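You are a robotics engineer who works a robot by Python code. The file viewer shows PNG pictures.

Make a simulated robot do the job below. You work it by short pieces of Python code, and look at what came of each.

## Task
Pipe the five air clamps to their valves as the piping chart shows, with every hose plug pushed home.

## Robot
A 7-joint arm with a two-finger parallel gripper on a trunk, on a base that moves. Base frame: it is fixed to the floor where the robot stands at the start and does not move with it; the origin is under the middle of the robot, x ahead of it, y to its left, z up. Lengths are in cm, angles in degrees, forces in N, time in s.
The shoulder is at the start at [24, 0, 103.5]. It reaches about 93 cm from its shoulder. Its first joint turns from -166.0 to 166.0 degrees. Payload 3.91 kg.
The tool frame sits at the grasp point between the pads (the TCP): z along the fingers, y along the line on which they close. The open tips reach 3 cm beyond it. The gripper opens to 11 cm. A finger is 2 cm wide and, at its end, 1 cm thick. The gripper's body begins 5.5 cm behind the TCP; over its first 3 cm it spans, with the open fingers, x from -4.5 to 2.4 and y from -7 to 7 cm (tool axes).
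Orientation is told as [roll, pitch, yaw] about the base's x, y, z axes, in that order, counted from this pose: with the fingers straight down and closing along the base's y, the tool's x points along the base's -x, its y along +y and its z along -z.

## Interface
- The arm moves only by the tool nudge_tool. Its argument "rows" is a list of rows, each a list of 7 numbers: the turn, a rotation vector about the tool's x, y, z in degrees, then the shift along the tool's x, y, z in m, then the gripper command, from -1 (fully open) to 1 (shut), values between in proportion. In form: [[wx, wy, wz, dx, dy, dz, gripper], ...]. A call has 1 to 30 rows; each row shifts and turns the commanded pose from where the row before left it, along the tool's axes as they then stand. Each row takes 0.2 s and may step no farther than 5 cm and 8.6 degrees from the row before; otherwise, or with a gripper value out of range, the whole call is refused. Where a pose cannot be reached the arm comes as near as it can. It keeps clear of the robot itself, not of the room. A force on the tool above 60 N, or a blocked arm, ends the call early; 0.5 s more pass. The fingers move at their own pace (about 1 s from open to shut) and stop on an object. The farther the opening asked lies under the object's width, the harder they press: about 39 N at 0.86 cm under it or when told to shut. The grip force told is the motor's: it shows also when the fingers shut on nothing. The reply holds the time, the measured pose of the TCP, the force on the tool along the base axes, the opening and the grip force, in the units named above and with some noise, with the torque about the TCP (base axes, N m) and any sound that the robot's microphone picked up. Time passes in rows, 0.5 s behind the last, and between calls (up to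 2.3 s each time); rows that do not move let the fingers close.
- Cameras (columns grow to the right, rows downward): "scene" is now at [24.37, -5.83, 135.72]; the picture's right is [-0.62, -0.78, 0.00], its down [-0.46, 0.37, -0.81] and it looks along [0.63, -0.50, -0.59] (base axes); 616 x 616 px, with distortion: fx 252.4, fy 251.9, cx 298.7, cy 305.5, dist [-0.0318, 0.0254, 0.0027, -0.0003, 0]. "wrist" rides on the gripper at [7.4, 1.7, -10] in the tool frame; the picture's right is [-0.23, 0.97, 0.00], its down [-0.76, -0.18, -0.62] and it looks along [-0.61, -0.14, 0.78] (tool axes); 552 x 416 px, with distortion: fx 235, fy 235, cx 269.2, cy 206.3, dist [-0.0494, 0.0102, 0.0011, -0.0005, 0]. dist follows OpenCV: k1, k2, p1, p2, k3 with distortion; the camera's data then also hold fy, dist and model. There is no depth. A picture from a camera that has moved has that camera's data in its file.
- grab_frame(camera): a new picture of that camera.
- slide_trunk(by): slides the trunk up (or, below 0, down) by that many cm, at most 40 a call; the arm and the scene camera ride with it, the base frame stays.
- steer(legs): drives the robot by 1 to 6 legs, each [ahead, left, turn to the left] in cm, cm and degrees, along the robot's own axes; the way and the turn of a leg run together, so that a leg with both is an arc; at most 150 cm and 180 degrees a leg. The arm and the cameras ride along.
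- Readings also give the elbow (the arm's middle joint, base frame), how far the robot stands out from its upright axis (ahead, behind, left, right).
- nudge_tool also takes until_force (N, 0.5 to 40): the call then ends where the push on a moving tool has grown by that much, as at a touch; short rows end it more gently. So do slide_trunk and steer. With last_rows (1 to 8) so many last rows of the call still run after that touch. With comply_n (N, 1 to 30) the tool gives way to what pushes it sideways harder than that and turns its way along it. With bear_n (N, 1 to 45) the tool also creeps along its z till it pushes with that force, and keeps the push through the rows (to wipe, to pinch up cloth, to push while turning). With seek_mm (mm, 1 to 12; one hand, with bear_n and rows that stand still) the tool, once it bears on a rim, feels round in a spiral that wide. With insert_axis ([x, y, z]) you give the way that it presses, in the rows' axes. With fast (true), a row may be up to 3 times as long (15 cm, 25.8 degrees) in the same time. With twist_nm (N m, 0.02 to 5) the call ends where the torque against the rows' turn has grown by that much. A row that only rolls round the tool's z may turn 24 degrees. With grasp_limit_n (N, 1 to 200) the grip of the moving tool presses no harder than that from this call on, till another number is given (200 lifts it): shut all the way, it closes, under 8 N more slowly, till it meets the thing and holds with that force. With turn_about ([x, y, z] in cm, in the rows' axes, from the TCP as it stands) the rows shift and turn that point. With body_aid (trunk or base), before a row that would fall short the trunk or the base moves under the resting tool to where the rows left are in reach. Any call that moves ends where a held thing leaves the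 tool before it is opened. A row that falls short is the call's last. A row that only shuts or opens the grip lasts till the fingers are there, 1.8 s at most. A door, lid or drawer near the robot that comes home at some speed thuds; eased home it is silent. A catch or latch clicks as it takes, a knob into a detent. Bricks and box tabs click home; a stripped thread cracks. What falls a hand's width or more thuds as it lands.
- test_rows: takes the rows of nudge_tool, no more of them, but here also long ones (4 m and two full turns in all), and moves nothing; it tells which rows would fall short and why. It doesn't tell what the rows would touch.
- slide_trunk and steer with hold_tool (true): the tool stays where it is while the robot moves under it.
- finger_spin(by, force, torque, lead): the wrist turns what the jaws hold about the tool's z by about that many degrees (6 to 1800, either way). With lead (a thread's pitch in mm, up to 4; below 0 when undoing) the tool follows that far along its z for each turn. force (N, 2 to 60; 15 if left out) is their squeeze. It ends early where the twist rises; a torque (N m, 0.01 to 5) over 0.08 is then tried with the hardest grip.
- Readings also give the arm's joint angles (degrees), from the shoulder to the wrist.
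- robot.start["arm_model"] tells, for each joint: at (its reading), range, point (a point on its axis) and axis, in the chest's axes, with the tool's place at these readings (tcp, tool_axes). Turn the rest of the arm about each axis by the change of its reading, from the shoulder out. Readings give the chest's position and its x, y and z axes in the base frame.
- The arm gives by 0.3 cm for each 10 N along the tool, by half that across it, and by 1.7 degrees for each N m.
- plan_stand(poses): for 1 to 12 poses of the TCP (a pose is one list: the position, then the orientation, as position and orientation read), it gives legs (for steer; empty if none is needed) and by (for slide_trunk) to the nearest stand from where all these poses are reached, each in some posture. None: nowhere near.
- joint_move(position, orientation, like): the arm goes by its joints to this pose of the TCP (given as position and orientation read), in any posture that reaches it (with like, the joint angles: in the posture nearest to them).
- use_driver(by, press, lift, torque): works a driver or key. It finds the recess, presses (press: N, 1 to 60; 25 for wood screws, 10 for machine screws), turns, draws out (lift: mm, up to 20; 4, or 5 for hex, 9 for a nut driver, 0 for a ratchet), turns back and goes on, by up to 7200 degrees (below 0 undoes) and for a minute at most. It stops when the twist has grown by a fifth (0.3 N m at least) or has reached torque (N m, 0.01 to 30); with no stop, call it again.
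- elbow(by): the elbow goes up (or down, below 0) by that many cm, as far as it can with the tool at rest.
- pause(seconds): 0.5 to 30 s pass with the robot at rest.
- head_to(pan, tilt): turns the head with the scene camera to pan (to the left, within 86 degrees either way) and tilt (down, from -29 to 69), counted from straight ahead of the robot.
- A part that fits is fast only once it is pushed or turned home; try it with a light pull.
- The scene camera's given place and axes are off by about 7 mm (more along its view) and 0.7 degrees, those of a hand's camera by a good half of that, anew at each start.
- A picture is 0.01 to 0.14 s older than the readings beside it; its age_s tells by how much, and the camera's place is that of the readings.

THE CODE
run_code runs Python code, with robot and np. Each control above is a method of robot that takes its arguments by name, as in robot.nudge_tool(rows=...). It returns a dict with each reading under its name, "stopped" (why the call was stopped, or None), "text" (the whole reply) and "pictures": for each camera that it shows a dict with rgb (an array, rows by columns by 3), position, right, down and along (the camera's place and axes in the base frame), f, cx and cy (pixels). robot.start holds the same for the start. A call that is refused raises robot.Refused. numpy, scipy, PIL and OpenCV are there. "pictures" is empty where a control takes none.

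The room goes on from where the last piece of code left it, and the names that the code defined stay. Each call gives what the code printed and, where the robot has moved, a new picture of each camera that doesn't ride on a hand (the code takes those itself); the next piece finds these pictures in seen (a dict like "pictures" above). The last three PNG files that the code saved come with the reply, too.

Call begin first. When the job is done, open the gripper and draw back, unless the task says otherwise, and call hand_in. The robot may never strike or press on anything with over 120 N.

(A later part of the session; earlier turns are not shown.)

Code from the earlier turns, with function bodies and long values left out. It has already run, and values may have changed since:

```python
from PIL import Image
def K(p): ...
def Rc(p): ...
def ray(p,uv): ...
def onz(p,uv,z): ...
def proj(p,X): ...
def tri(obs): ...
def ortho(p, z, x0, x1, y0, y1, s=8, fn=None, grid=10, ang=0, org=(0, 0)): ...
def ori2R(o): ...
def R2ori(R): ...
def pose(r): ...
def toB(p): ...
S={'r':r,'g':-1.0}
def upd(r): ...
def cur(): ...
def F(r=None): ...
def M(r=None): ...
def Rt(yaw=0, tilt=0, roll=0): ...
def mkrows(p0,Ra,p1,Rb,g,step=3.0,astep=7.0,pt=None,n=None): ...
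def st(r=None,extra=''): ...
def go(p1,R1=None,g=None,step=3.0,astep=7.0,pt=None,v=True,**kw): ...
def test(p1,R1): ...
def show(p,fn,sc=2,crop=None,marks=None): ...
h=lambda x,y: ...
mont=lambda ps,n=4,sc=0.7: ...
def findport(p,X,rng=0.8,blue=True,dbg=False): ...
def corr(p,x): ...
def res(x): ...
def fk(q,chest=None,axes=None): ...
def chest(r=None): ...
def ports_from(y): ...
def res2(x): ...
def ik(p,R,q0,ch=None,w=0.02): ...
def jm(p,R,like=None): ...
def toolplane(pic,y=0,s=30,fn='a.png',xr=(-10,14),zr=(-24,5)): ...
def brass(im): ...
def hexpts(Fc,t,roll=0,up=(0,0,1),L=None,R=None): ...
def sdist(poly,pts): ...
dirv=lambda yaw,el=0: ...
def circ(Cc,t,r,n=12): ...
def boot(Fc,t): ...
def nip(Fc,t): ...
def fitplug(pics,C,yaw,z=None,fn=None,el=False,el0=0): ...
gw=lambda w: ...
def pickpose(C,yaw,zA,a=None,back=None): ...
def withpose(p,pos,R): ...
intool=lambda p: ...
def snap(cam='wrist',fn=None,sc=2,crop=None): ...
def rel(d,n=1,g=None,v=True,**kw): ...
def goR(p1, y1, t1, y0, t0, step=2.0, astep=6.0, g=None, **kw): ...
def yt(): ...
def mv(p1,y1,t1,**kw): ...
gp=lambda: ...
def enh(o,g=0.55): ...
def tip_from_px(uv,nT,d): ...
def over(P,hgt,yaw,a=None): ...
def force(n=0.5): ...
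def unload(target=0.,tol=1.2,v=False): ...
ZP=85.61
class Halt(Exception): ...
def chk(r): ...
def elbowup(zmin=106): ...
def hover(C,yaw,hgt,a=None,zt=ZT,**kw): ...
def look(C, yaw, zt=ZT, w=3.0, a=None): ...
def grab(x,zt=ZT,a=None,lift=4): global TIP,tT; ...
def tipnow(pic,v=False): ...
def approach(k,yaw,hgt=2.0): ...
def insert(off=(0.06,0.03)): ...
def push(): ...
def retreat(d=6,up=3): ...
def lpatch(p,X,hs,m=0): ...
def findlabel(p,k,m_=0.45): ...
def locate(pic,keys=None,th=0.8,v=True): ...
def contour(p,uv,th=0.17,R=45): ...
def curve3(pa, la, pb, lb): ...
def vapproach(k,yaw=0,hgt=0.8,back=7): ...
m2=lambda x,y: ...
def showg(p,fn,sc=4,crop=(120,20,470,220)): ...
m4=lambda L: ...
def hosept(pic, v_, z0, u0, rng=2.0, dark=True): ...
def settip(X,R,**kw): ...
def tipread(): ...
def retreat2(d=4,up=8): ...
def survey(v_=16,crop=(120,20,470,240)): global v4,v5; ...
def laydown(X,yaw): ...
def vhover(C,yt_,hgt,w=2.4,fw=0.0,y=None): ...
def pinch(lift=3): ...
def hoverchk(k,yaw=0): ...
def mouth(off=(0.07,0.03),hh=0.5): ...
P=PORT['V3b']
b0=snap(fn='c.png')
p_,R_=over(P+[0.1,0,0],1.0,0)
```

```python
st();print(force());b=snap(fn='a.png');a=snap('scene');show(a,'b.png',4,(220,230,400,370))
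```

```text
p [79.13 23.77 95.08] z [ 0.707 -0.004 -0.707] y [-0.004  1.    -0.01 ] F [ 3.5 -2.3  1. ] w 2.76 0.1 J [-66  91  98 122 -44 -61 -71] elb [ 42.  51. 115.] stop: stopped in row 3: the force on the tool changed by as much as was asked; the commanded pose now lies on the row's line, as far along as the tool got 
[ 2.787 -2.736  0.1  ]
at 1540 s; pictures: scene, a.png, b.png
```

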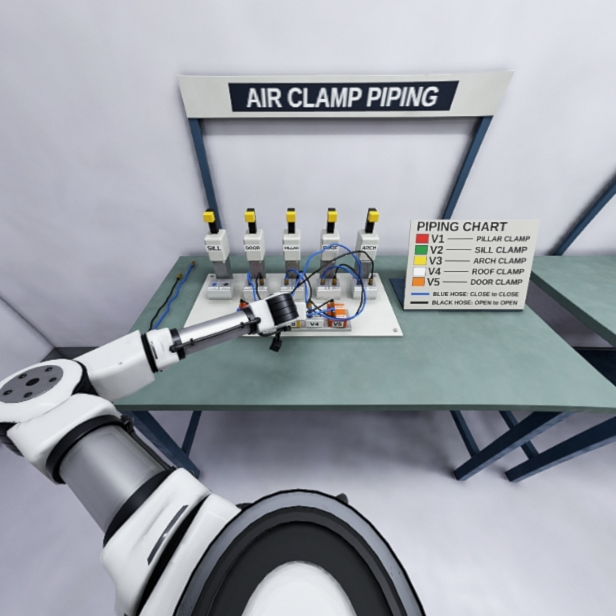

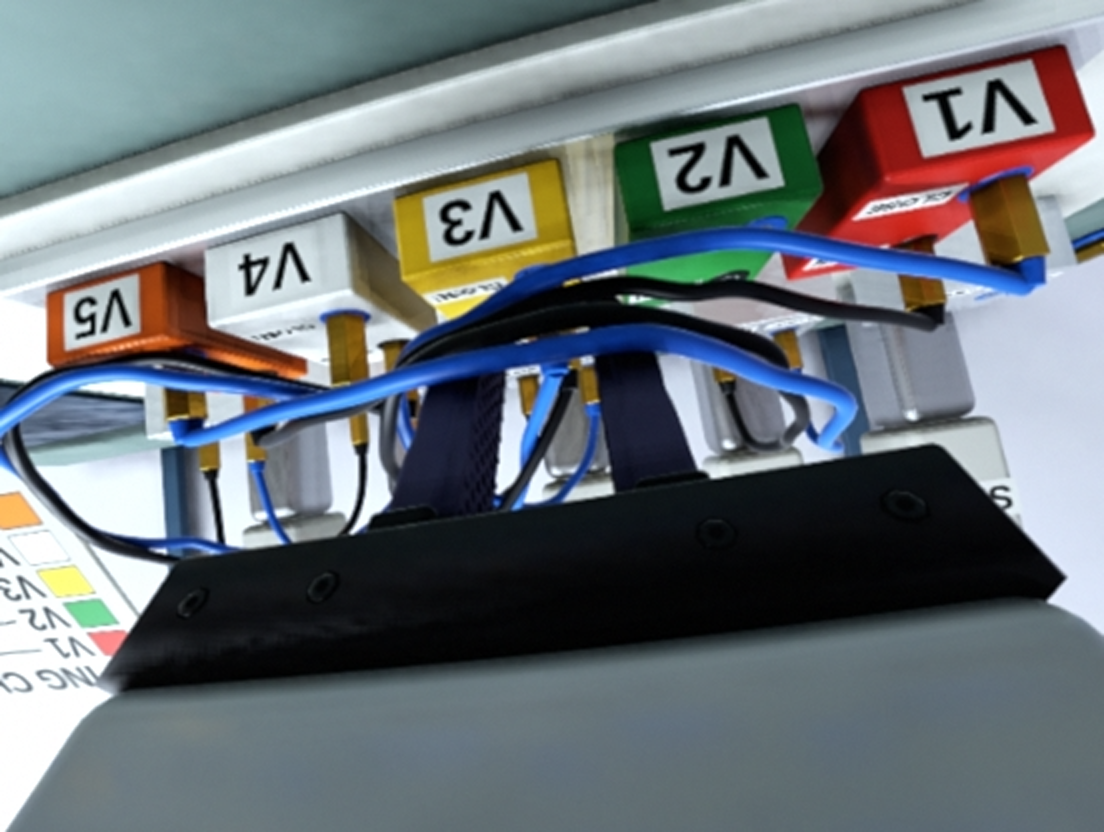

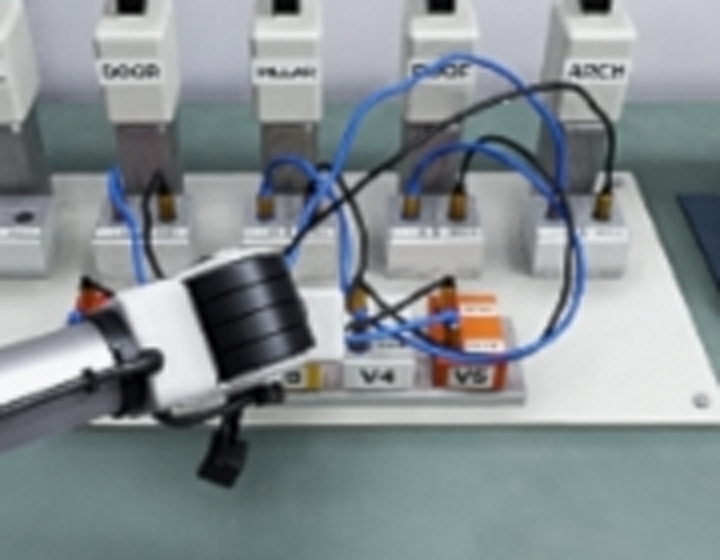

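```python
chk(rel([0.5,0,3],8,until_force=5));b0=snap()
chk(rel([-0.5,0,4],8,until_force=4));chk(rel([-2,0,5],6,until_force=4));b=snap(fn='a.png')
chk(mv([76,26,111],0,20,until_force=5));survey(30,crop=(120,20,470,240))
```

```text
p [79.64 23.79 97.89] z [ 0.705 -0.003 -0.71 ] y [-0.     1.    -0.005] F [ 1.7 -3.5 -0.3] w 2.82 0.1 J [-66  93  95 122 -49 -62 -69] elb [ 42.  51. 116.] stop: None 
p [ 79.18  23.96 102.22] z [ 0.707  0.    -0.707] y [-0.003  1.    -0.002] F [ 0.2 -0.6  0.7] w 2.85 0.0 J [-67  97  90 122 -55 -63 -67] elb [ 42.  51. 119.] stop: None 
p [ 77.2   24.01 106.99] z [ 0.707 -0.001 -0.707] y [-0.001  1.    -0.002] F [ 0.  -0.4  0. ] w 2.85 0.1 J [-69 101  84 125 -62 -66 -66] elb [ 40.  52. 122.] stop: None 
p [ 74.56  25.86 113.82] z [ 0.339 -0.003 -0.941] y [ 0.001  1.    -0.003] F [ 0.3 -0.3 -0.1] w 2.85 0.0 J [-65 108  74 108 -98 -84 -46] elb [ 41.  50. 127.] stop: None err [-0.17 -0.14  0.2 ]
p [ 75.72  30.11 114.75] z [-0.    -0.003 -1.   ] y [ 0.     1.    -0.003] F [-0.  -0.1  0.1] w 10.98 0.0 J [ -58  110   78   87 -110 -102  -34] elb [ 45.  47. 126.] stop: None err [ 0.02  0.11 -0.15]
p [ 83.81  30.06 113.91] z [-0.003  0.005 -1.   ] y [0.    1.    0.005] F [-0.5 -0.3 -0.8] w 10.98 0.1 J [ -44  109   83   65 -104 -104  -24] elb [ 51.  41. 125.] stop: None err [0.11 0.06 0.01]
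p [ 71.98  29.85 112.75] z [ 0.261 -0.002 -0.965] y [-0.004  1.    -0.003] F [-0.4  1.  -0.1] w 10.98 0.0 J [ -70  108   72  108 -102  -90  -41] elb [ 38.  51. 124.] stop: None err [ 0.02 -0.15  0.03]
p [ 69.94  30.21 103.07] z [ 0.643  0.002 -0.766] y [0.002 1.    0.004] F [-0.2 -0.  -0.5] w 10.98 0.0 J [-84  94  81 134 -68 -69 -55] elb [ 31.  55. 116.] stop: None err [0.04 0.21 0.04]
at 1558 s; pictures: scene, a.png, b.png
```

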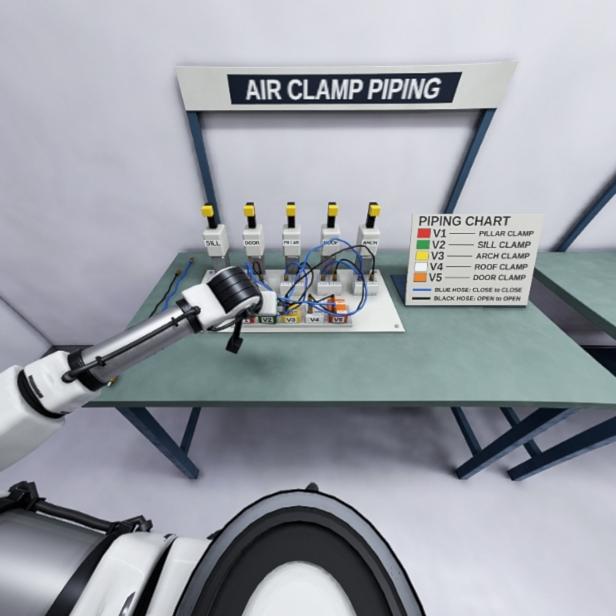

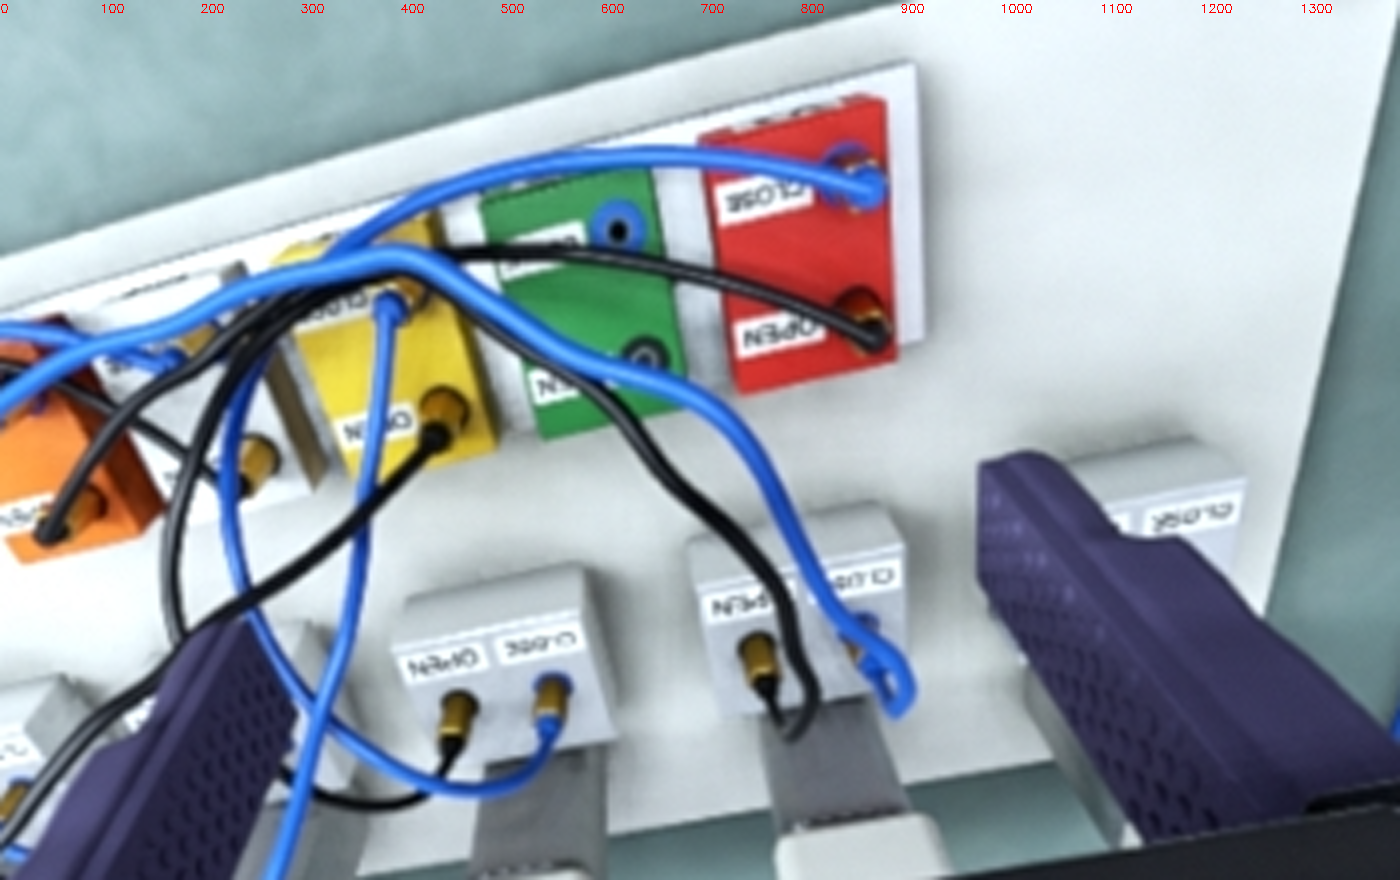

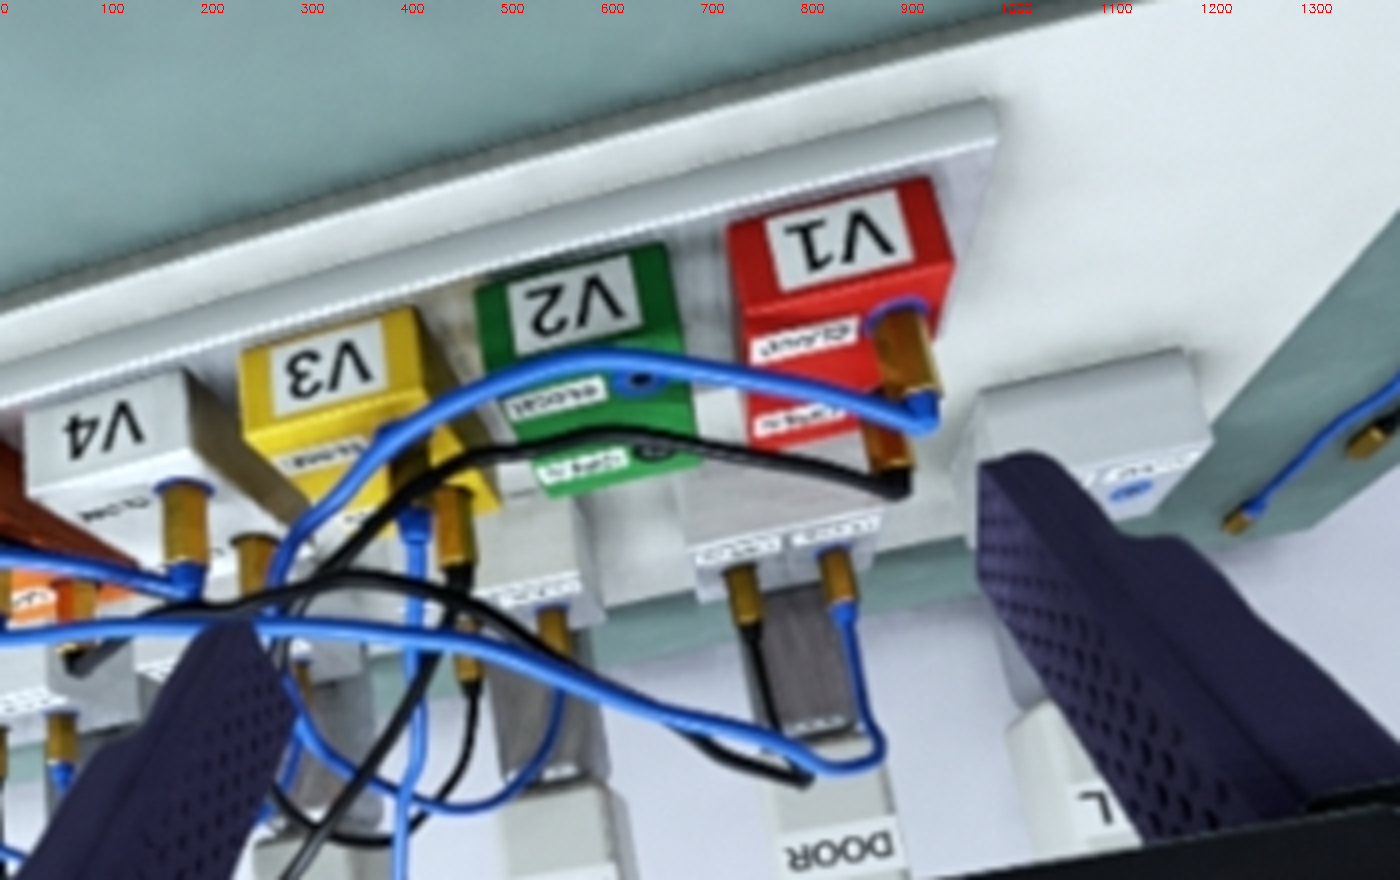

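```python
chk(mv([68,45,108],0,10,g=gw(2.4),until_force=6));chk(mv([64,66,102],0,0,until_force=6))
C=np.array([63.0,69.0,ZP])
vhover(C,180,6);p1=snap();x,rms=fitplug([p1],C,180,z=ZP);print(x,rms)
vhover(x[:3],x[3],2.0);p2=snap(fn='a.png');x,rms=fitplug([p2],x[:3],x[3],z=ZP);print(x,rms)
pinch(3)
chk(mv([54,70,100],0,0,step=1.5,until_force=5))
chk(mv([52,70,114],0,8,step=1.5,until_force=5))
a=snap('scene');show(a,'b.png',3,(0,170,330,450));print(S['r']['text'])
```

```text
p [ 67.22  44.94 110.63] z [ 0.175  0.001 -0.985] y [0.005 1.    0.002] F [ 0.2 -0.3 -0.6] w 2.41 0.0 J [ -86  105   74  103 -105  -92  -21] elb [ 30.  54. 123.] stop: None err [ 0.02 -0.06 -0.17]
p [ 63.56  65.95 104.97] z [ 0.005 -0.002 -1.   ] y [-0.005  1.    -0.002] F [0.9 0.1 0.2] w 2.41 0.1 J [-86 101  84  73 -99 -99  12] elb [ 30.  55. 119.] stop: None err [-0.14 -0.05  0.07]
p [62.98 68.94 93.97] z [-0.003  0.    -1.   ] y [0.002 1.    0.   ] F [-0.3  0.6  0.1] w 2.41 0.0 J [-87  93  90  72 -93 -91  16] elb [ 29.  56. 114.] stop: None err [-0.02  0.01 -0.03]
[ 63.066  68.975  85.61  179.782   0.718   0.859  -0.   ] 0.29
p [63.18 68.8  89.97] z [-0.005 -0.002 -1.   ] y [ 0.002  1.    -0.002] F [-0.1  0.5 -0.4] w 2.41 0.0 J [-87  90  92  72 -90 -89  16] elb [ 30.  56. 111.] stop: None err [ 0.11 -0.1  -0.03]
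[ 63.113  68.851  85.61  180.955   2.122   1.184   0.   ] 0.36
touch 84.99 True
p [63.   68.89 91.14] z [-0.003  0.    -1.   ] y [0.002 1.    0.   ] F [ 0.3  0.5 -0.8] w 1.34 39.6 J [-87  92  92  72 -92 -89  16] elb [ 29.  56. 112.] stop: None 
p [ 53.71  69.94 102.78] z [ 0.003  0.002 -1.   ] y [0.003 1.    0.002] F [-0.1  1.  -0.2] w 1.34 38.8 J [-100   99   84   81  -98  -98   18] elb [ 21.  55. 118.] stop: None err [ 0.01 -0.06 -0.12]
p [ 51.38  70.03 116.98] z [ 0.137  0.003 -0.991] y [0.001 1.    0.003] F [-0.1 -0.2 -1.2] w 1.34 39.7 J [-104  108   72   75 -107 -104   22] elb [ 19.  54. 124.] stop: None err [0.08 0.03 0.15]
time_s: 1600.2
position: [80.8, 31.88, 116.98]
orientation: [0.2, -7.9, -32.3]
wrist_force: [-0.2, -0.1, -1.2]
moment: [0.02, 0.0, -0.01]
width: 1.34
finger_force: 39.7
joint angles: [-103.6, 108.2, 72.4, 75.2, -107.2, -103.6, 22.2]
elbow: [45.06, 35.46, 123.57]
joints allow a turn about the tool's z of: [150.0, -50.0]
trunk travel left (down, up): [-62.9, 5.3]
robot x, y, heading: [10.6, 17.12, -31.9]
stands out: [55.1, 34.0, 55.5, 34.0]
chest position: [22.57, 9.57, 111.45]
chest axes: [[0.8474, -0.531, 0.0], [0.531, 0.8474, 0.0], [0.0, 0.0, 1.0]]
head pan, tilt: [0.0, 42.1]
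at 1600 s; pictures: scene, a.png, b.png
```

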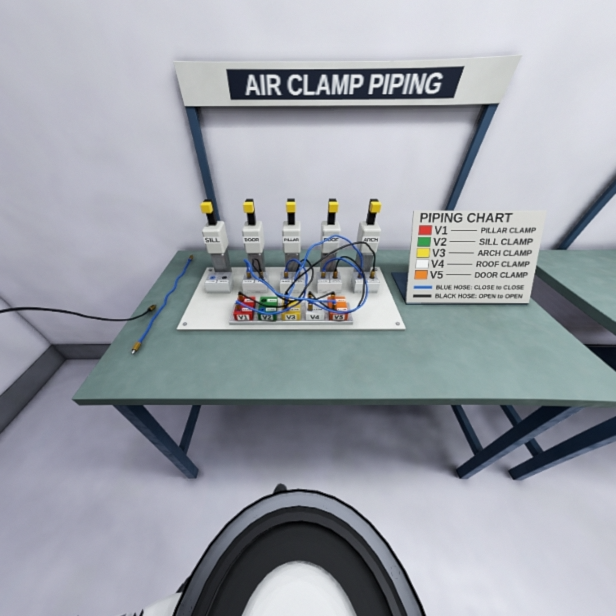

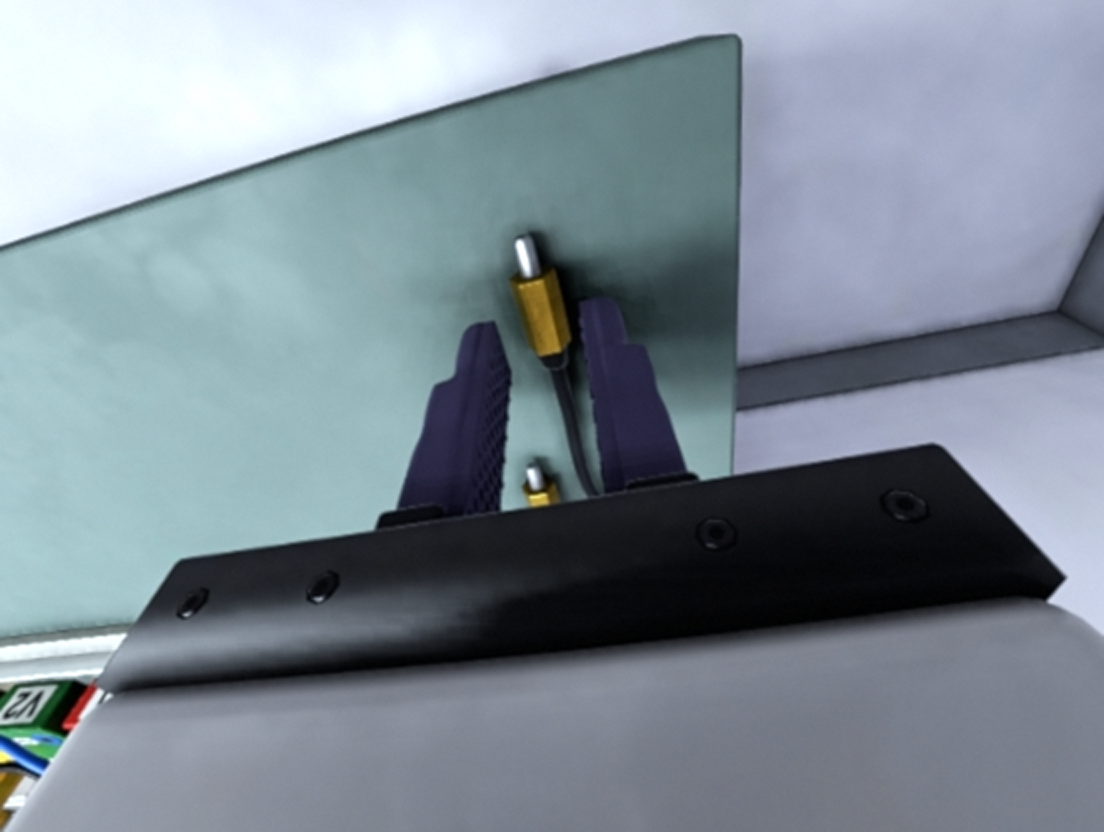

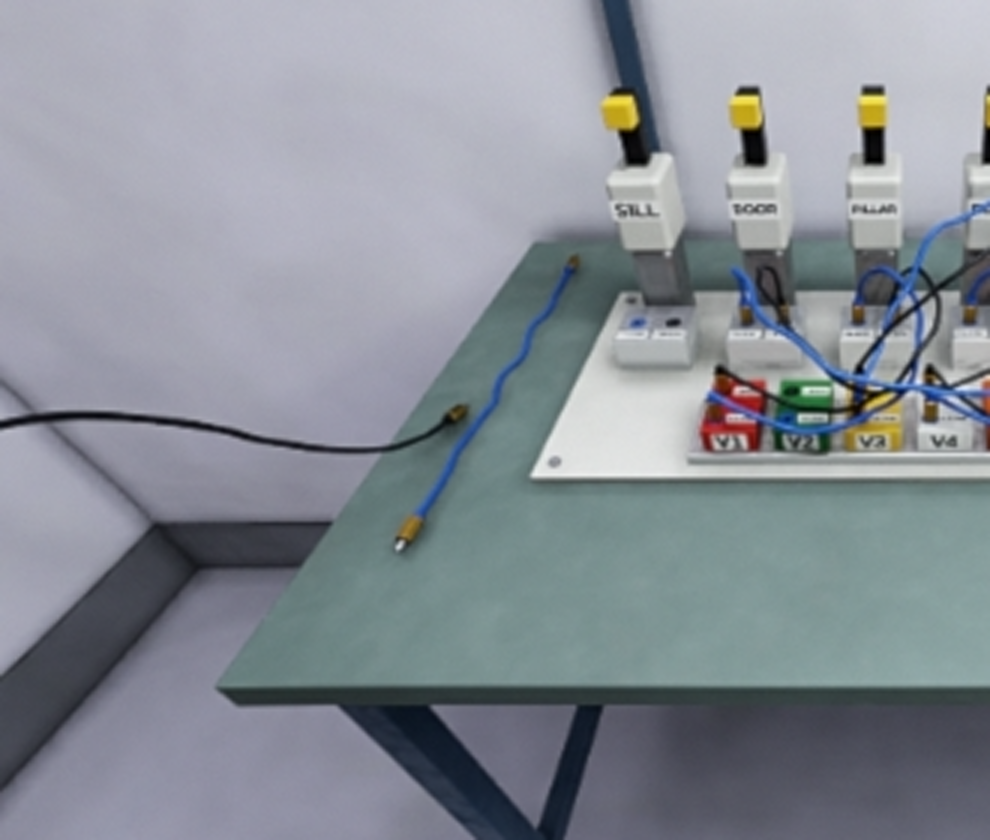

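```python
chk(mv([52,69.5,123],0,18,step=1.0,until_force=5));a0=snap('scene')
chk(mv([54,68,130],0,25,step=1.0,until_force=5));upd(robot.pause(seconds=1.5));a=snap('scene')
Image.fromarray(np.hstack([show(q,None,3,(0,150,260,420)) for q in (a0,a)])).save('a.png');snap(fn='b.png')
```

```text
p [ 50.77  69.48 125.52] z [ 0.306 -0.001 -0.952] y [0.002 1.    0.   ] F [-0.5 -0.5 -0.6] w 1.34 39.5 J [-104  111   64   69 -111 -105   23] elb [ 19.  53. 126.] stop: None err [-0.05 -0.02 -0.15]
p [ 52.49  68.15 132.59] z [ 0.423 -0.006 -0.906] y [-0.001  1.    -0.006] F [-0.4  0.9 -0.8] w 1.34 38.9 J [ -98  112   53   62 -107 -109   21] elb [ 22.  53. 127.] stop: None err [-0.02  0.15  0.09]
at 1611 s; pictures: scene, a.png, b.png
```

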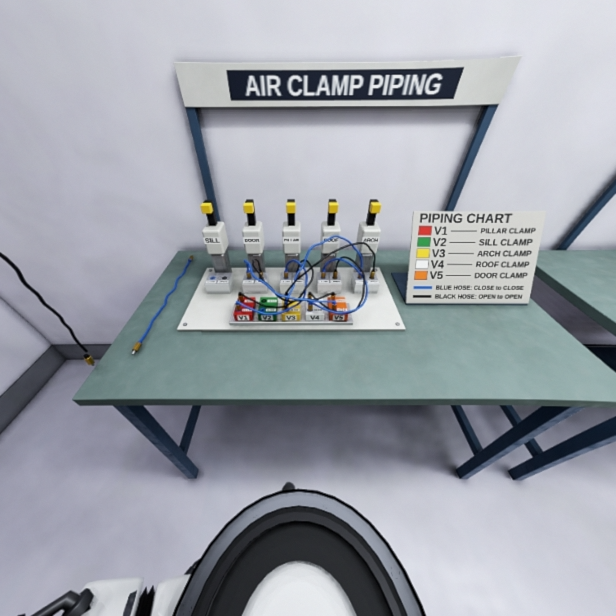

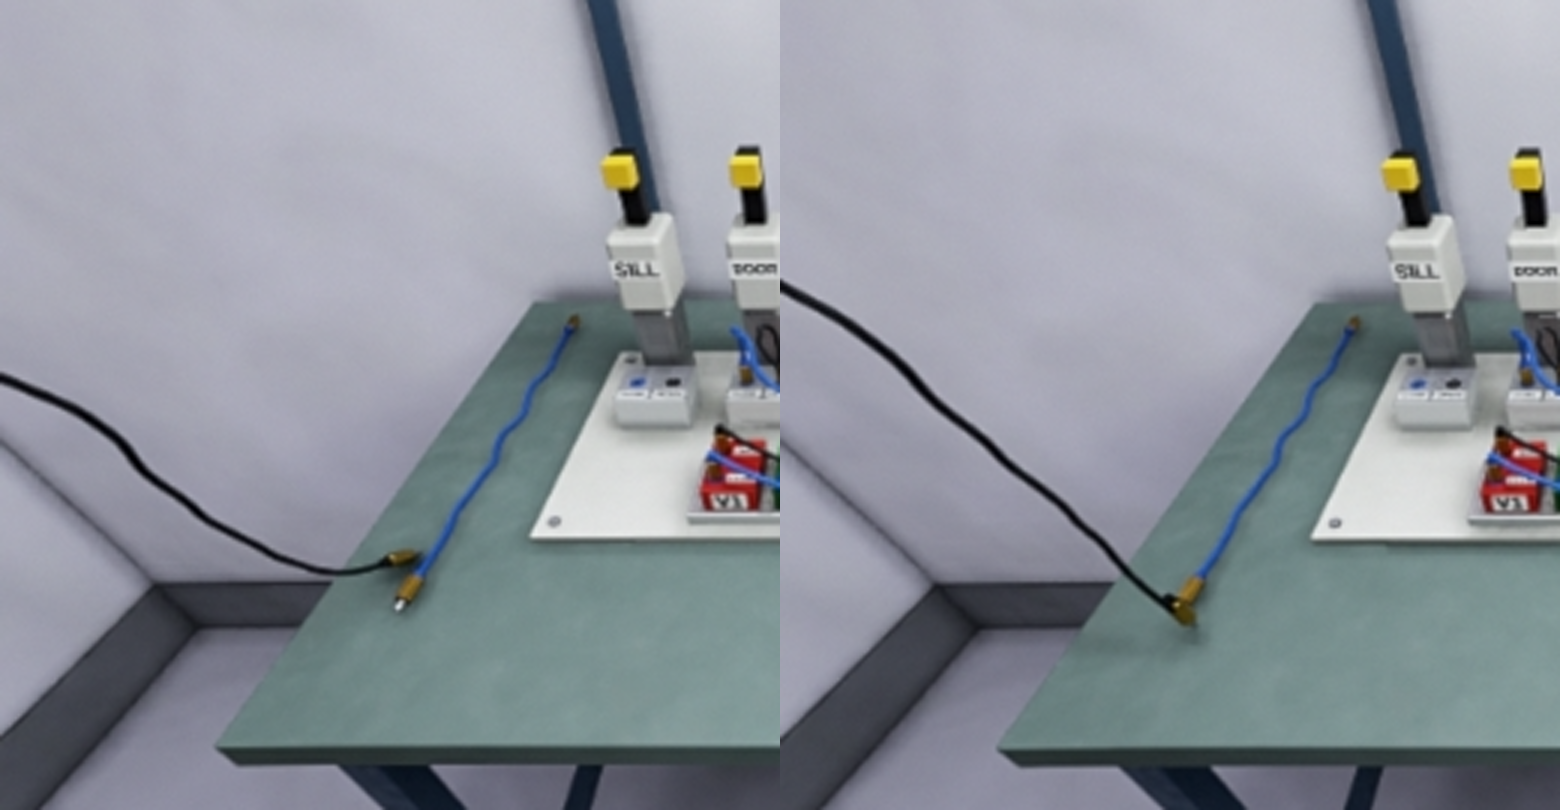

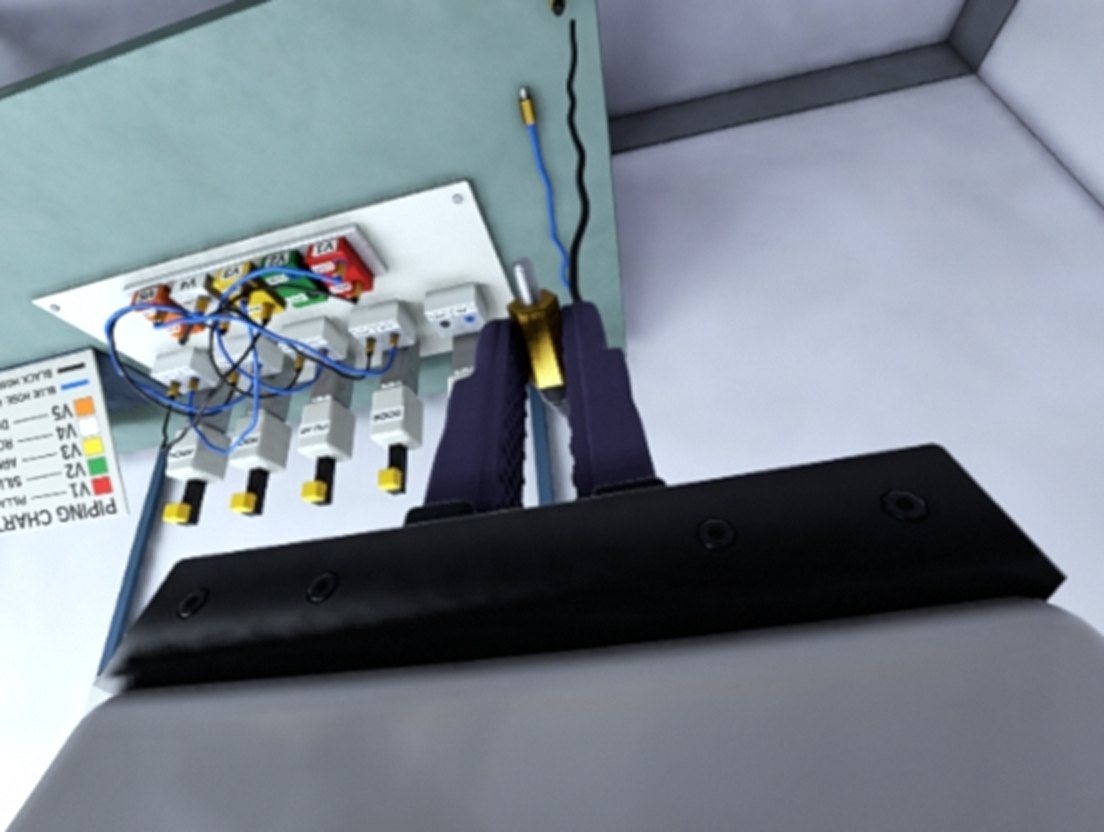

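```python
chk(mv([57,40,130.5],-5,25,step=1.2,until_force=5))
chk(mv([60,22,130],-45,25,step=1.2,until_force=5));upd(robot.pause(seconds=3));a0=snap('scene')
chk(mv([62,27,122],-65,18,step=1.2,until_force=5));a1=snap('scene')
chk(mv([63,43,108],-78,5,step=1.2,until_force=5))
chk(mv([63,56,94],-80,0,step=1.2,until_force=5));a=snap('scene')
Image.fromarray(np.hstack([show(q,None,2,(100,170,400,420)) for q in (a0,a1,a)])).save('a.png')
```

```text
p [ 55.53  40.17 132.8 ] z [ 0.423 -0.034 -0.906] y [0.083 0.997 0.002] F [-0.7 -0.2 -0.8] w 1.34 38.9 J [ -96  112   39  102 -120 -106  -22] elb [ 23.  53. 127.] stop: None err [ 0.02  0.04 -0.2 ]
p [ 58.94  22.92 132.52] z [ 0.3   -0.293 -0.908] y [0.707 0.707 0.005] F [-0.2 -0.  -1.2] w 1.34 39.0 J [ -74  113   40  104 -128 -102   -9] elb [ 35.  50. 128.] stop: None err [-0.   -0.14  0.02]
p [ 61.57  28.23 124.8 ] z [ 0.134 -0.282 -0.95 ] y [0.907 0.42  0.003] F [-0.2 -0.7  0.3] w 1.34 39.1 J [ -75  106   50  104 -126 -105   18] elb [ 36.  52. 124.] stop: None err [0.07 0.16 0.13]
p [ 62.8   43.46 110.7 ] z [ 0.021 -0.09  -0.996] y [0.977 0.211 0.002] F [-0.5  0.4  0.1] w 1.34 38.3 J [ -87  104   71  104 -113 -101   56] elb [ 29.  55. 121.] stop: None err [-0.08 -0.08 -0.16]
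p [62.89 56.27 96.95] z [-0.004  0.003 -1.   ] y [ 0.985  0.174 -0.003] F [ 0.   0.  -0.4] w 1.34 38.7 J [-91  94  85  96 -95 -95  75] elb [ 27.  56. 115.] stop: None err [-0.06 -0.03  0.05]
at 1657 s; pictures: scene, a.png
```

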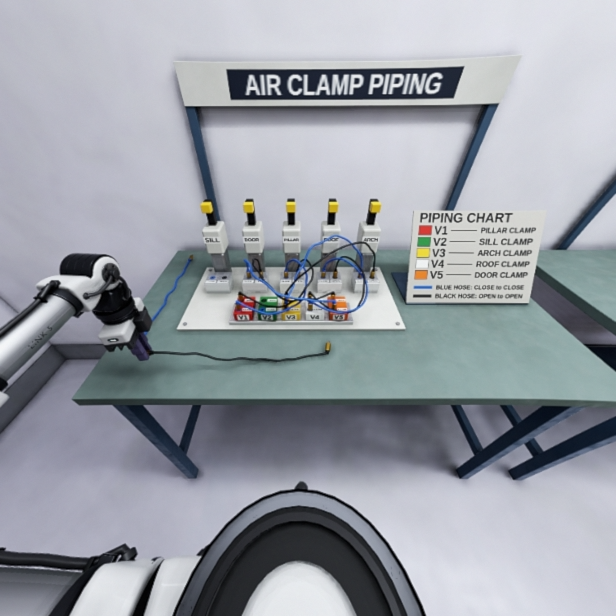

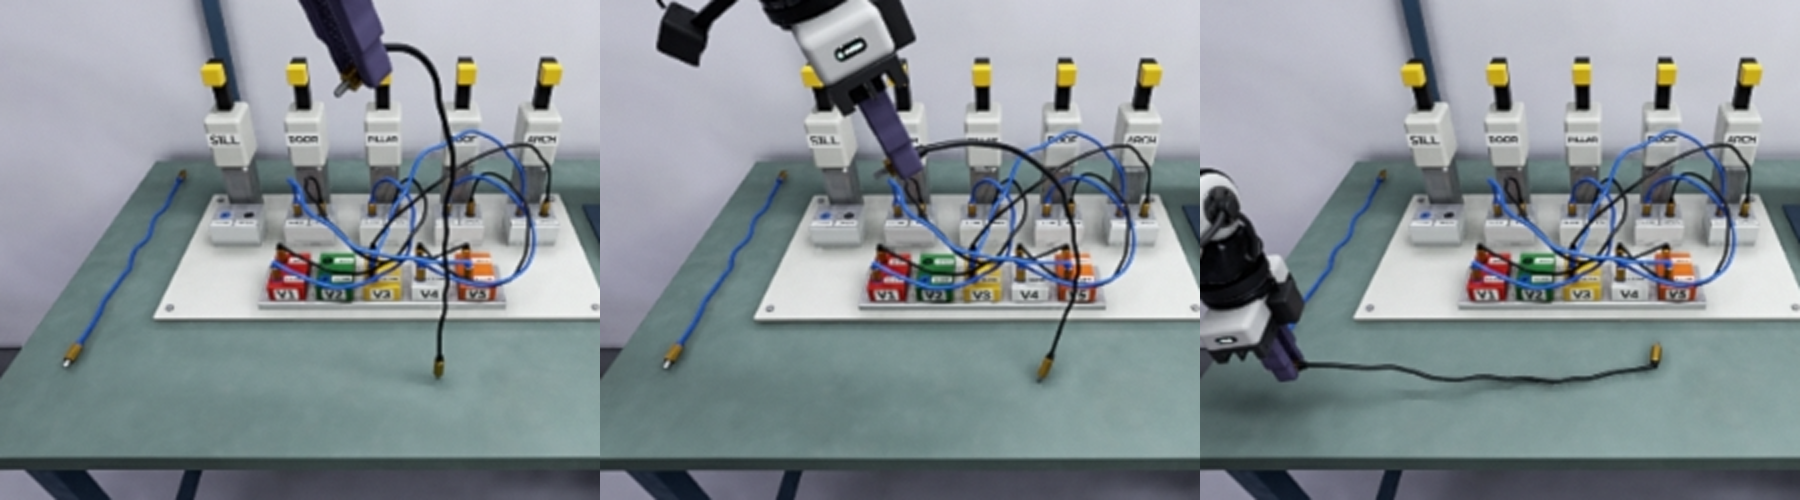

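```python
laydown([63,60],-88);ANG,BACK=35,1.65
p1=snap();x,rms=fitplug([p1],np.array([63,60,ZP]),92,z=ZP);print(x,rms)
x=look(x[:3],x[3],w=2.4);grab(x)
```

```text
p [63.1  60.26 89.18] z [-0.003 -0.002 -1.   ] y [ 1.     0.031 -0.003] F [-0.6  0.9 -0.5] w 1.34 38.8 J [-90  88  91  90 -88 -89  89] elb [ 27.  56. 111.] stop: None err [ 0.11 -0.04  0.08]
down 85.06 True
[63.025 60.387 85.61  91.974  1.384  0.197 -0.   ] 0.24
p [63.09 58.2  94.53] z [-0.019  0.819 -0.574] y [1.    0.025 0.003] F [ 0.3 -0.9  0.4] w 2.44 0.1 J [ -82  102  108  114  -48 -101   55] elb [ 32.  55. 119.] stop: None err [-0.01  0.05 -0.01]
fit1 [63.053 60.493 85.61  92.538  0.663  0.377 -0.   ] 0.23
p [63.22 58.24 90.13] z [-0.038  0.819 -0.572] y [0.999 0.048 0.003] F [-0.3 -0.2  0.1] w 2.44 0.0 J [ -80   97  112  111  -44 -100   52] elb [ 34.  55. 116.] stop: None err [ 0.06 -0.02  0.09]
fit2 [63.077 60.457 85.61  92.571  1.427  0.572 -0.   ] 0.31
touch A [63.093 60.11  84.94 ] True
in tool [0.471 0.023 4.037] [0.574 0.007 0.819] roll 3.0 0.29
p [63.07 58.13 91.6 ] z [-0.04   0.818 -0.574] y [ 0.999  0.045 -0.006] F [ 1.3  0.7 -0.3] w 1.35 39.0 J [ -80   98  110  112  -46 -101   53] elb [ 33.  55. 117.] stop: None
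at 1677 s; pictures: scene, b.png
```

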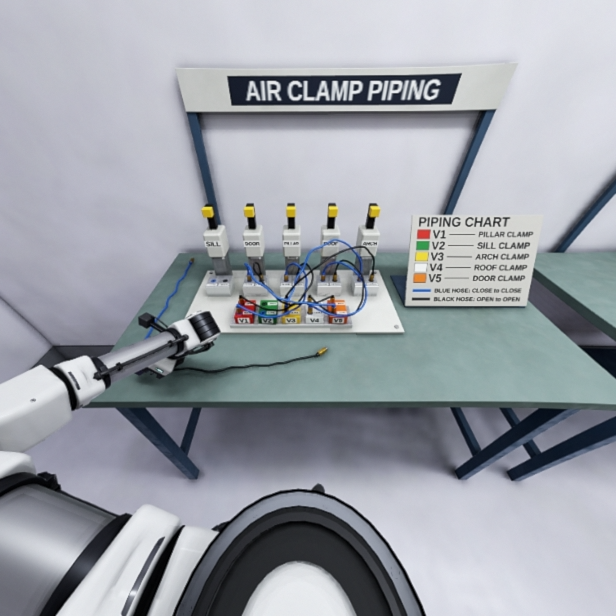

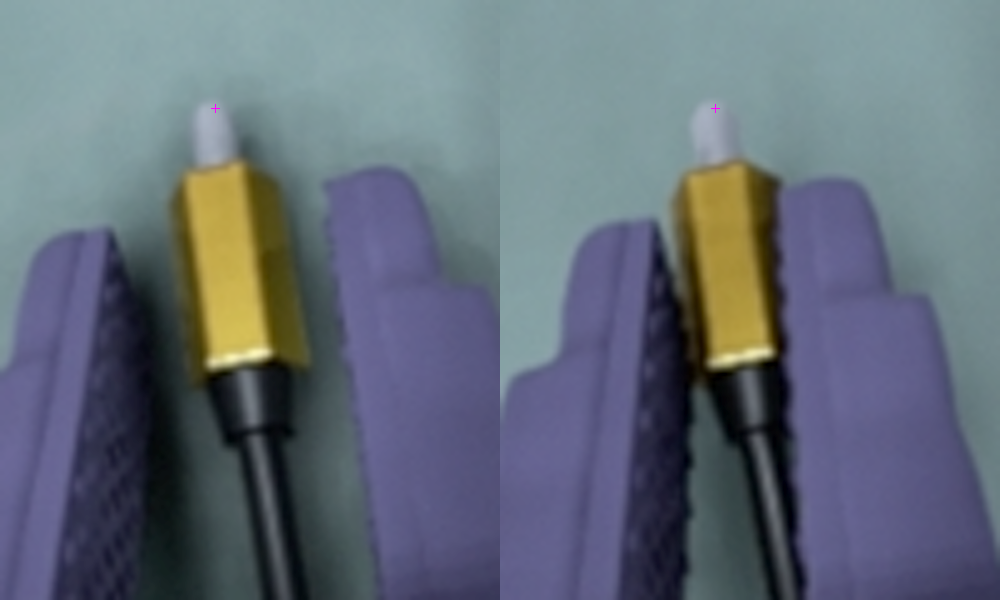

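```python
chk(mv([62,64,100],-80,-30,step=1.5,until_force=5))
chk(mv([60,69,110],-70,0,step=1.5,until_force=5));a0=snap('scene')
chk(mv([74,56,109],-30,25,step=1.5,until_force=5))
chk(mv([88,48,107],0,35,step=1.5,until_force=5));a=snap('scene');snap(fn='b.png')
Image.fromarray(np.hstack([show(q,None,3,(80,170,340,420)) for q in (a0,a)])).save('a.png')
```

```text
p [ 62.29  62.98 102.58] z [-0.083  0.49  -0.868] y [0.985 0.172 0.003] F [-1.  -0.9 -0.1] w 1.35 38.9 J [-89 101  89  99 -73 -99  73] elb [ 28.  56. 120.] stop: None err [ 0.08  0.15 -0.08]
p [ 59.81  69.21 112.74] z [-0.004  0.    -1.   ] y [ 0.94   0.34  -0.003] F [ 1.   0.9 -1. ] w 1.35 39.0 J [ -88  105   78   66  -99 -107   89] elb [ 29.  54. 123.] stop: None err [-0.09 -0.07 -0.16]
p [ 72.75  56.8  111.63] z [ 0.367 -0.209 -0.906] y [0.494 0.869 0.   ] F [ 0.9 -0.5  0.4] w 1.35 39.1 J [ -83   98   73   77 -108  -87   32] elb [ 32.  55. 119.] stop: None err [0.05 0.05 0.13]
p [ 86.23  48.04 109.33] z [ 0.575 -0.    -0.818] y [0.002 1.    0.001] F [-0.4  1.   0.2] w 1.35 38.9 J [-70 100  82  82 -91 -65 -14] elb [ 39.  52. 120.] stop: None err [0.13 0.04 0.13]
at 1702 s; pictures: scene, b.png, a.png
```

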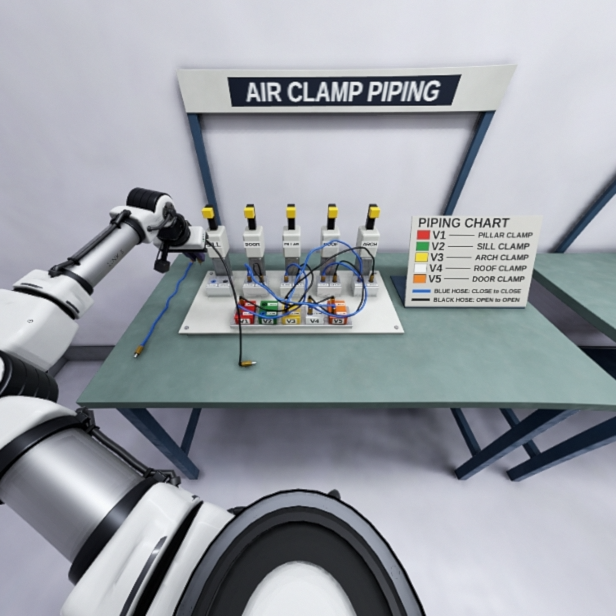

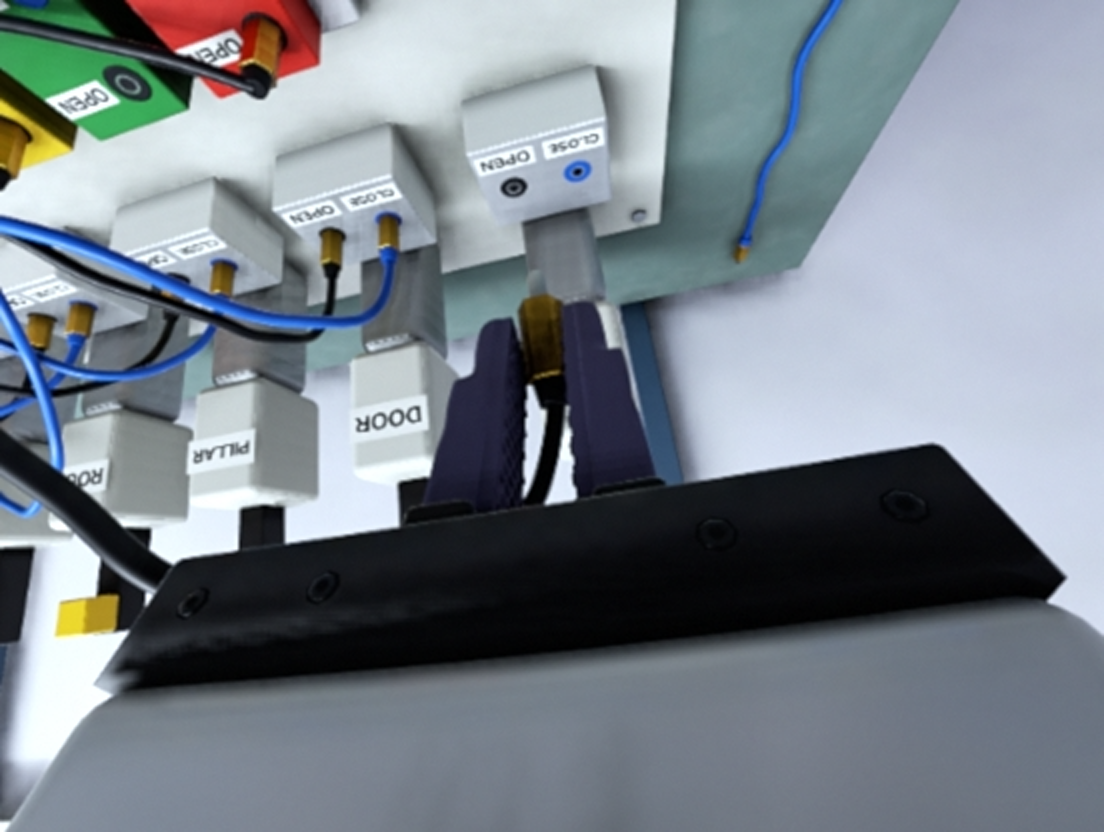

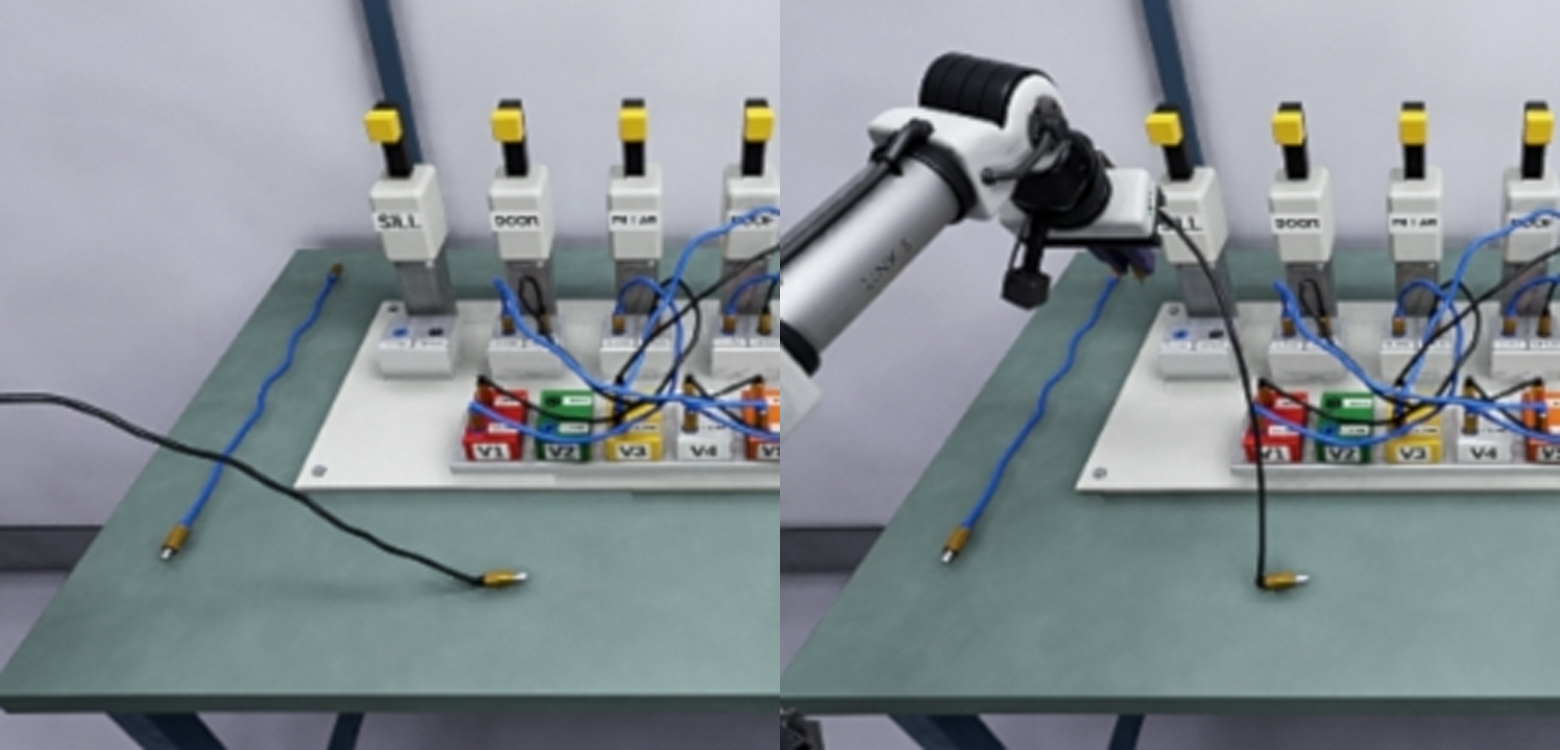

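```python
approach('C1k',0);st()
```

```text
p [95.11 46.18 99.47] z [ 0.575 -0.    -0.818] y [0.002 1.    0.001] F [ 0.3  0.1 -1.4] w 1.35 39.0 J [-55  94  89  64 -87 -58 -10] elb [ 47.  48. 114.] stop: None err [-0.08  0.02 -0.07]
locate C1b:0.94 C1k:0.88 LC1b:0.93 LC1k:0.97 LC2b:0.90 LC2k:0.94 d [0.14 0.02 0.04] [-0.02 -0.01  0.03] maxres 0.2
tip [ 0.082 -0.067  2.011]
p [97.11 46.06 97.5 ] z [ 0.576  0.004 -0.817] y [-0.004  1.     0.001] F [ 0.9 -0.3 -0.5] w 1.35 39.0 J [-51  92  89  57 -87 -57  -7] elb [ 49.  46. 113.] stop: None
at 1710 s; pictures: scene, b.png, a.png
```

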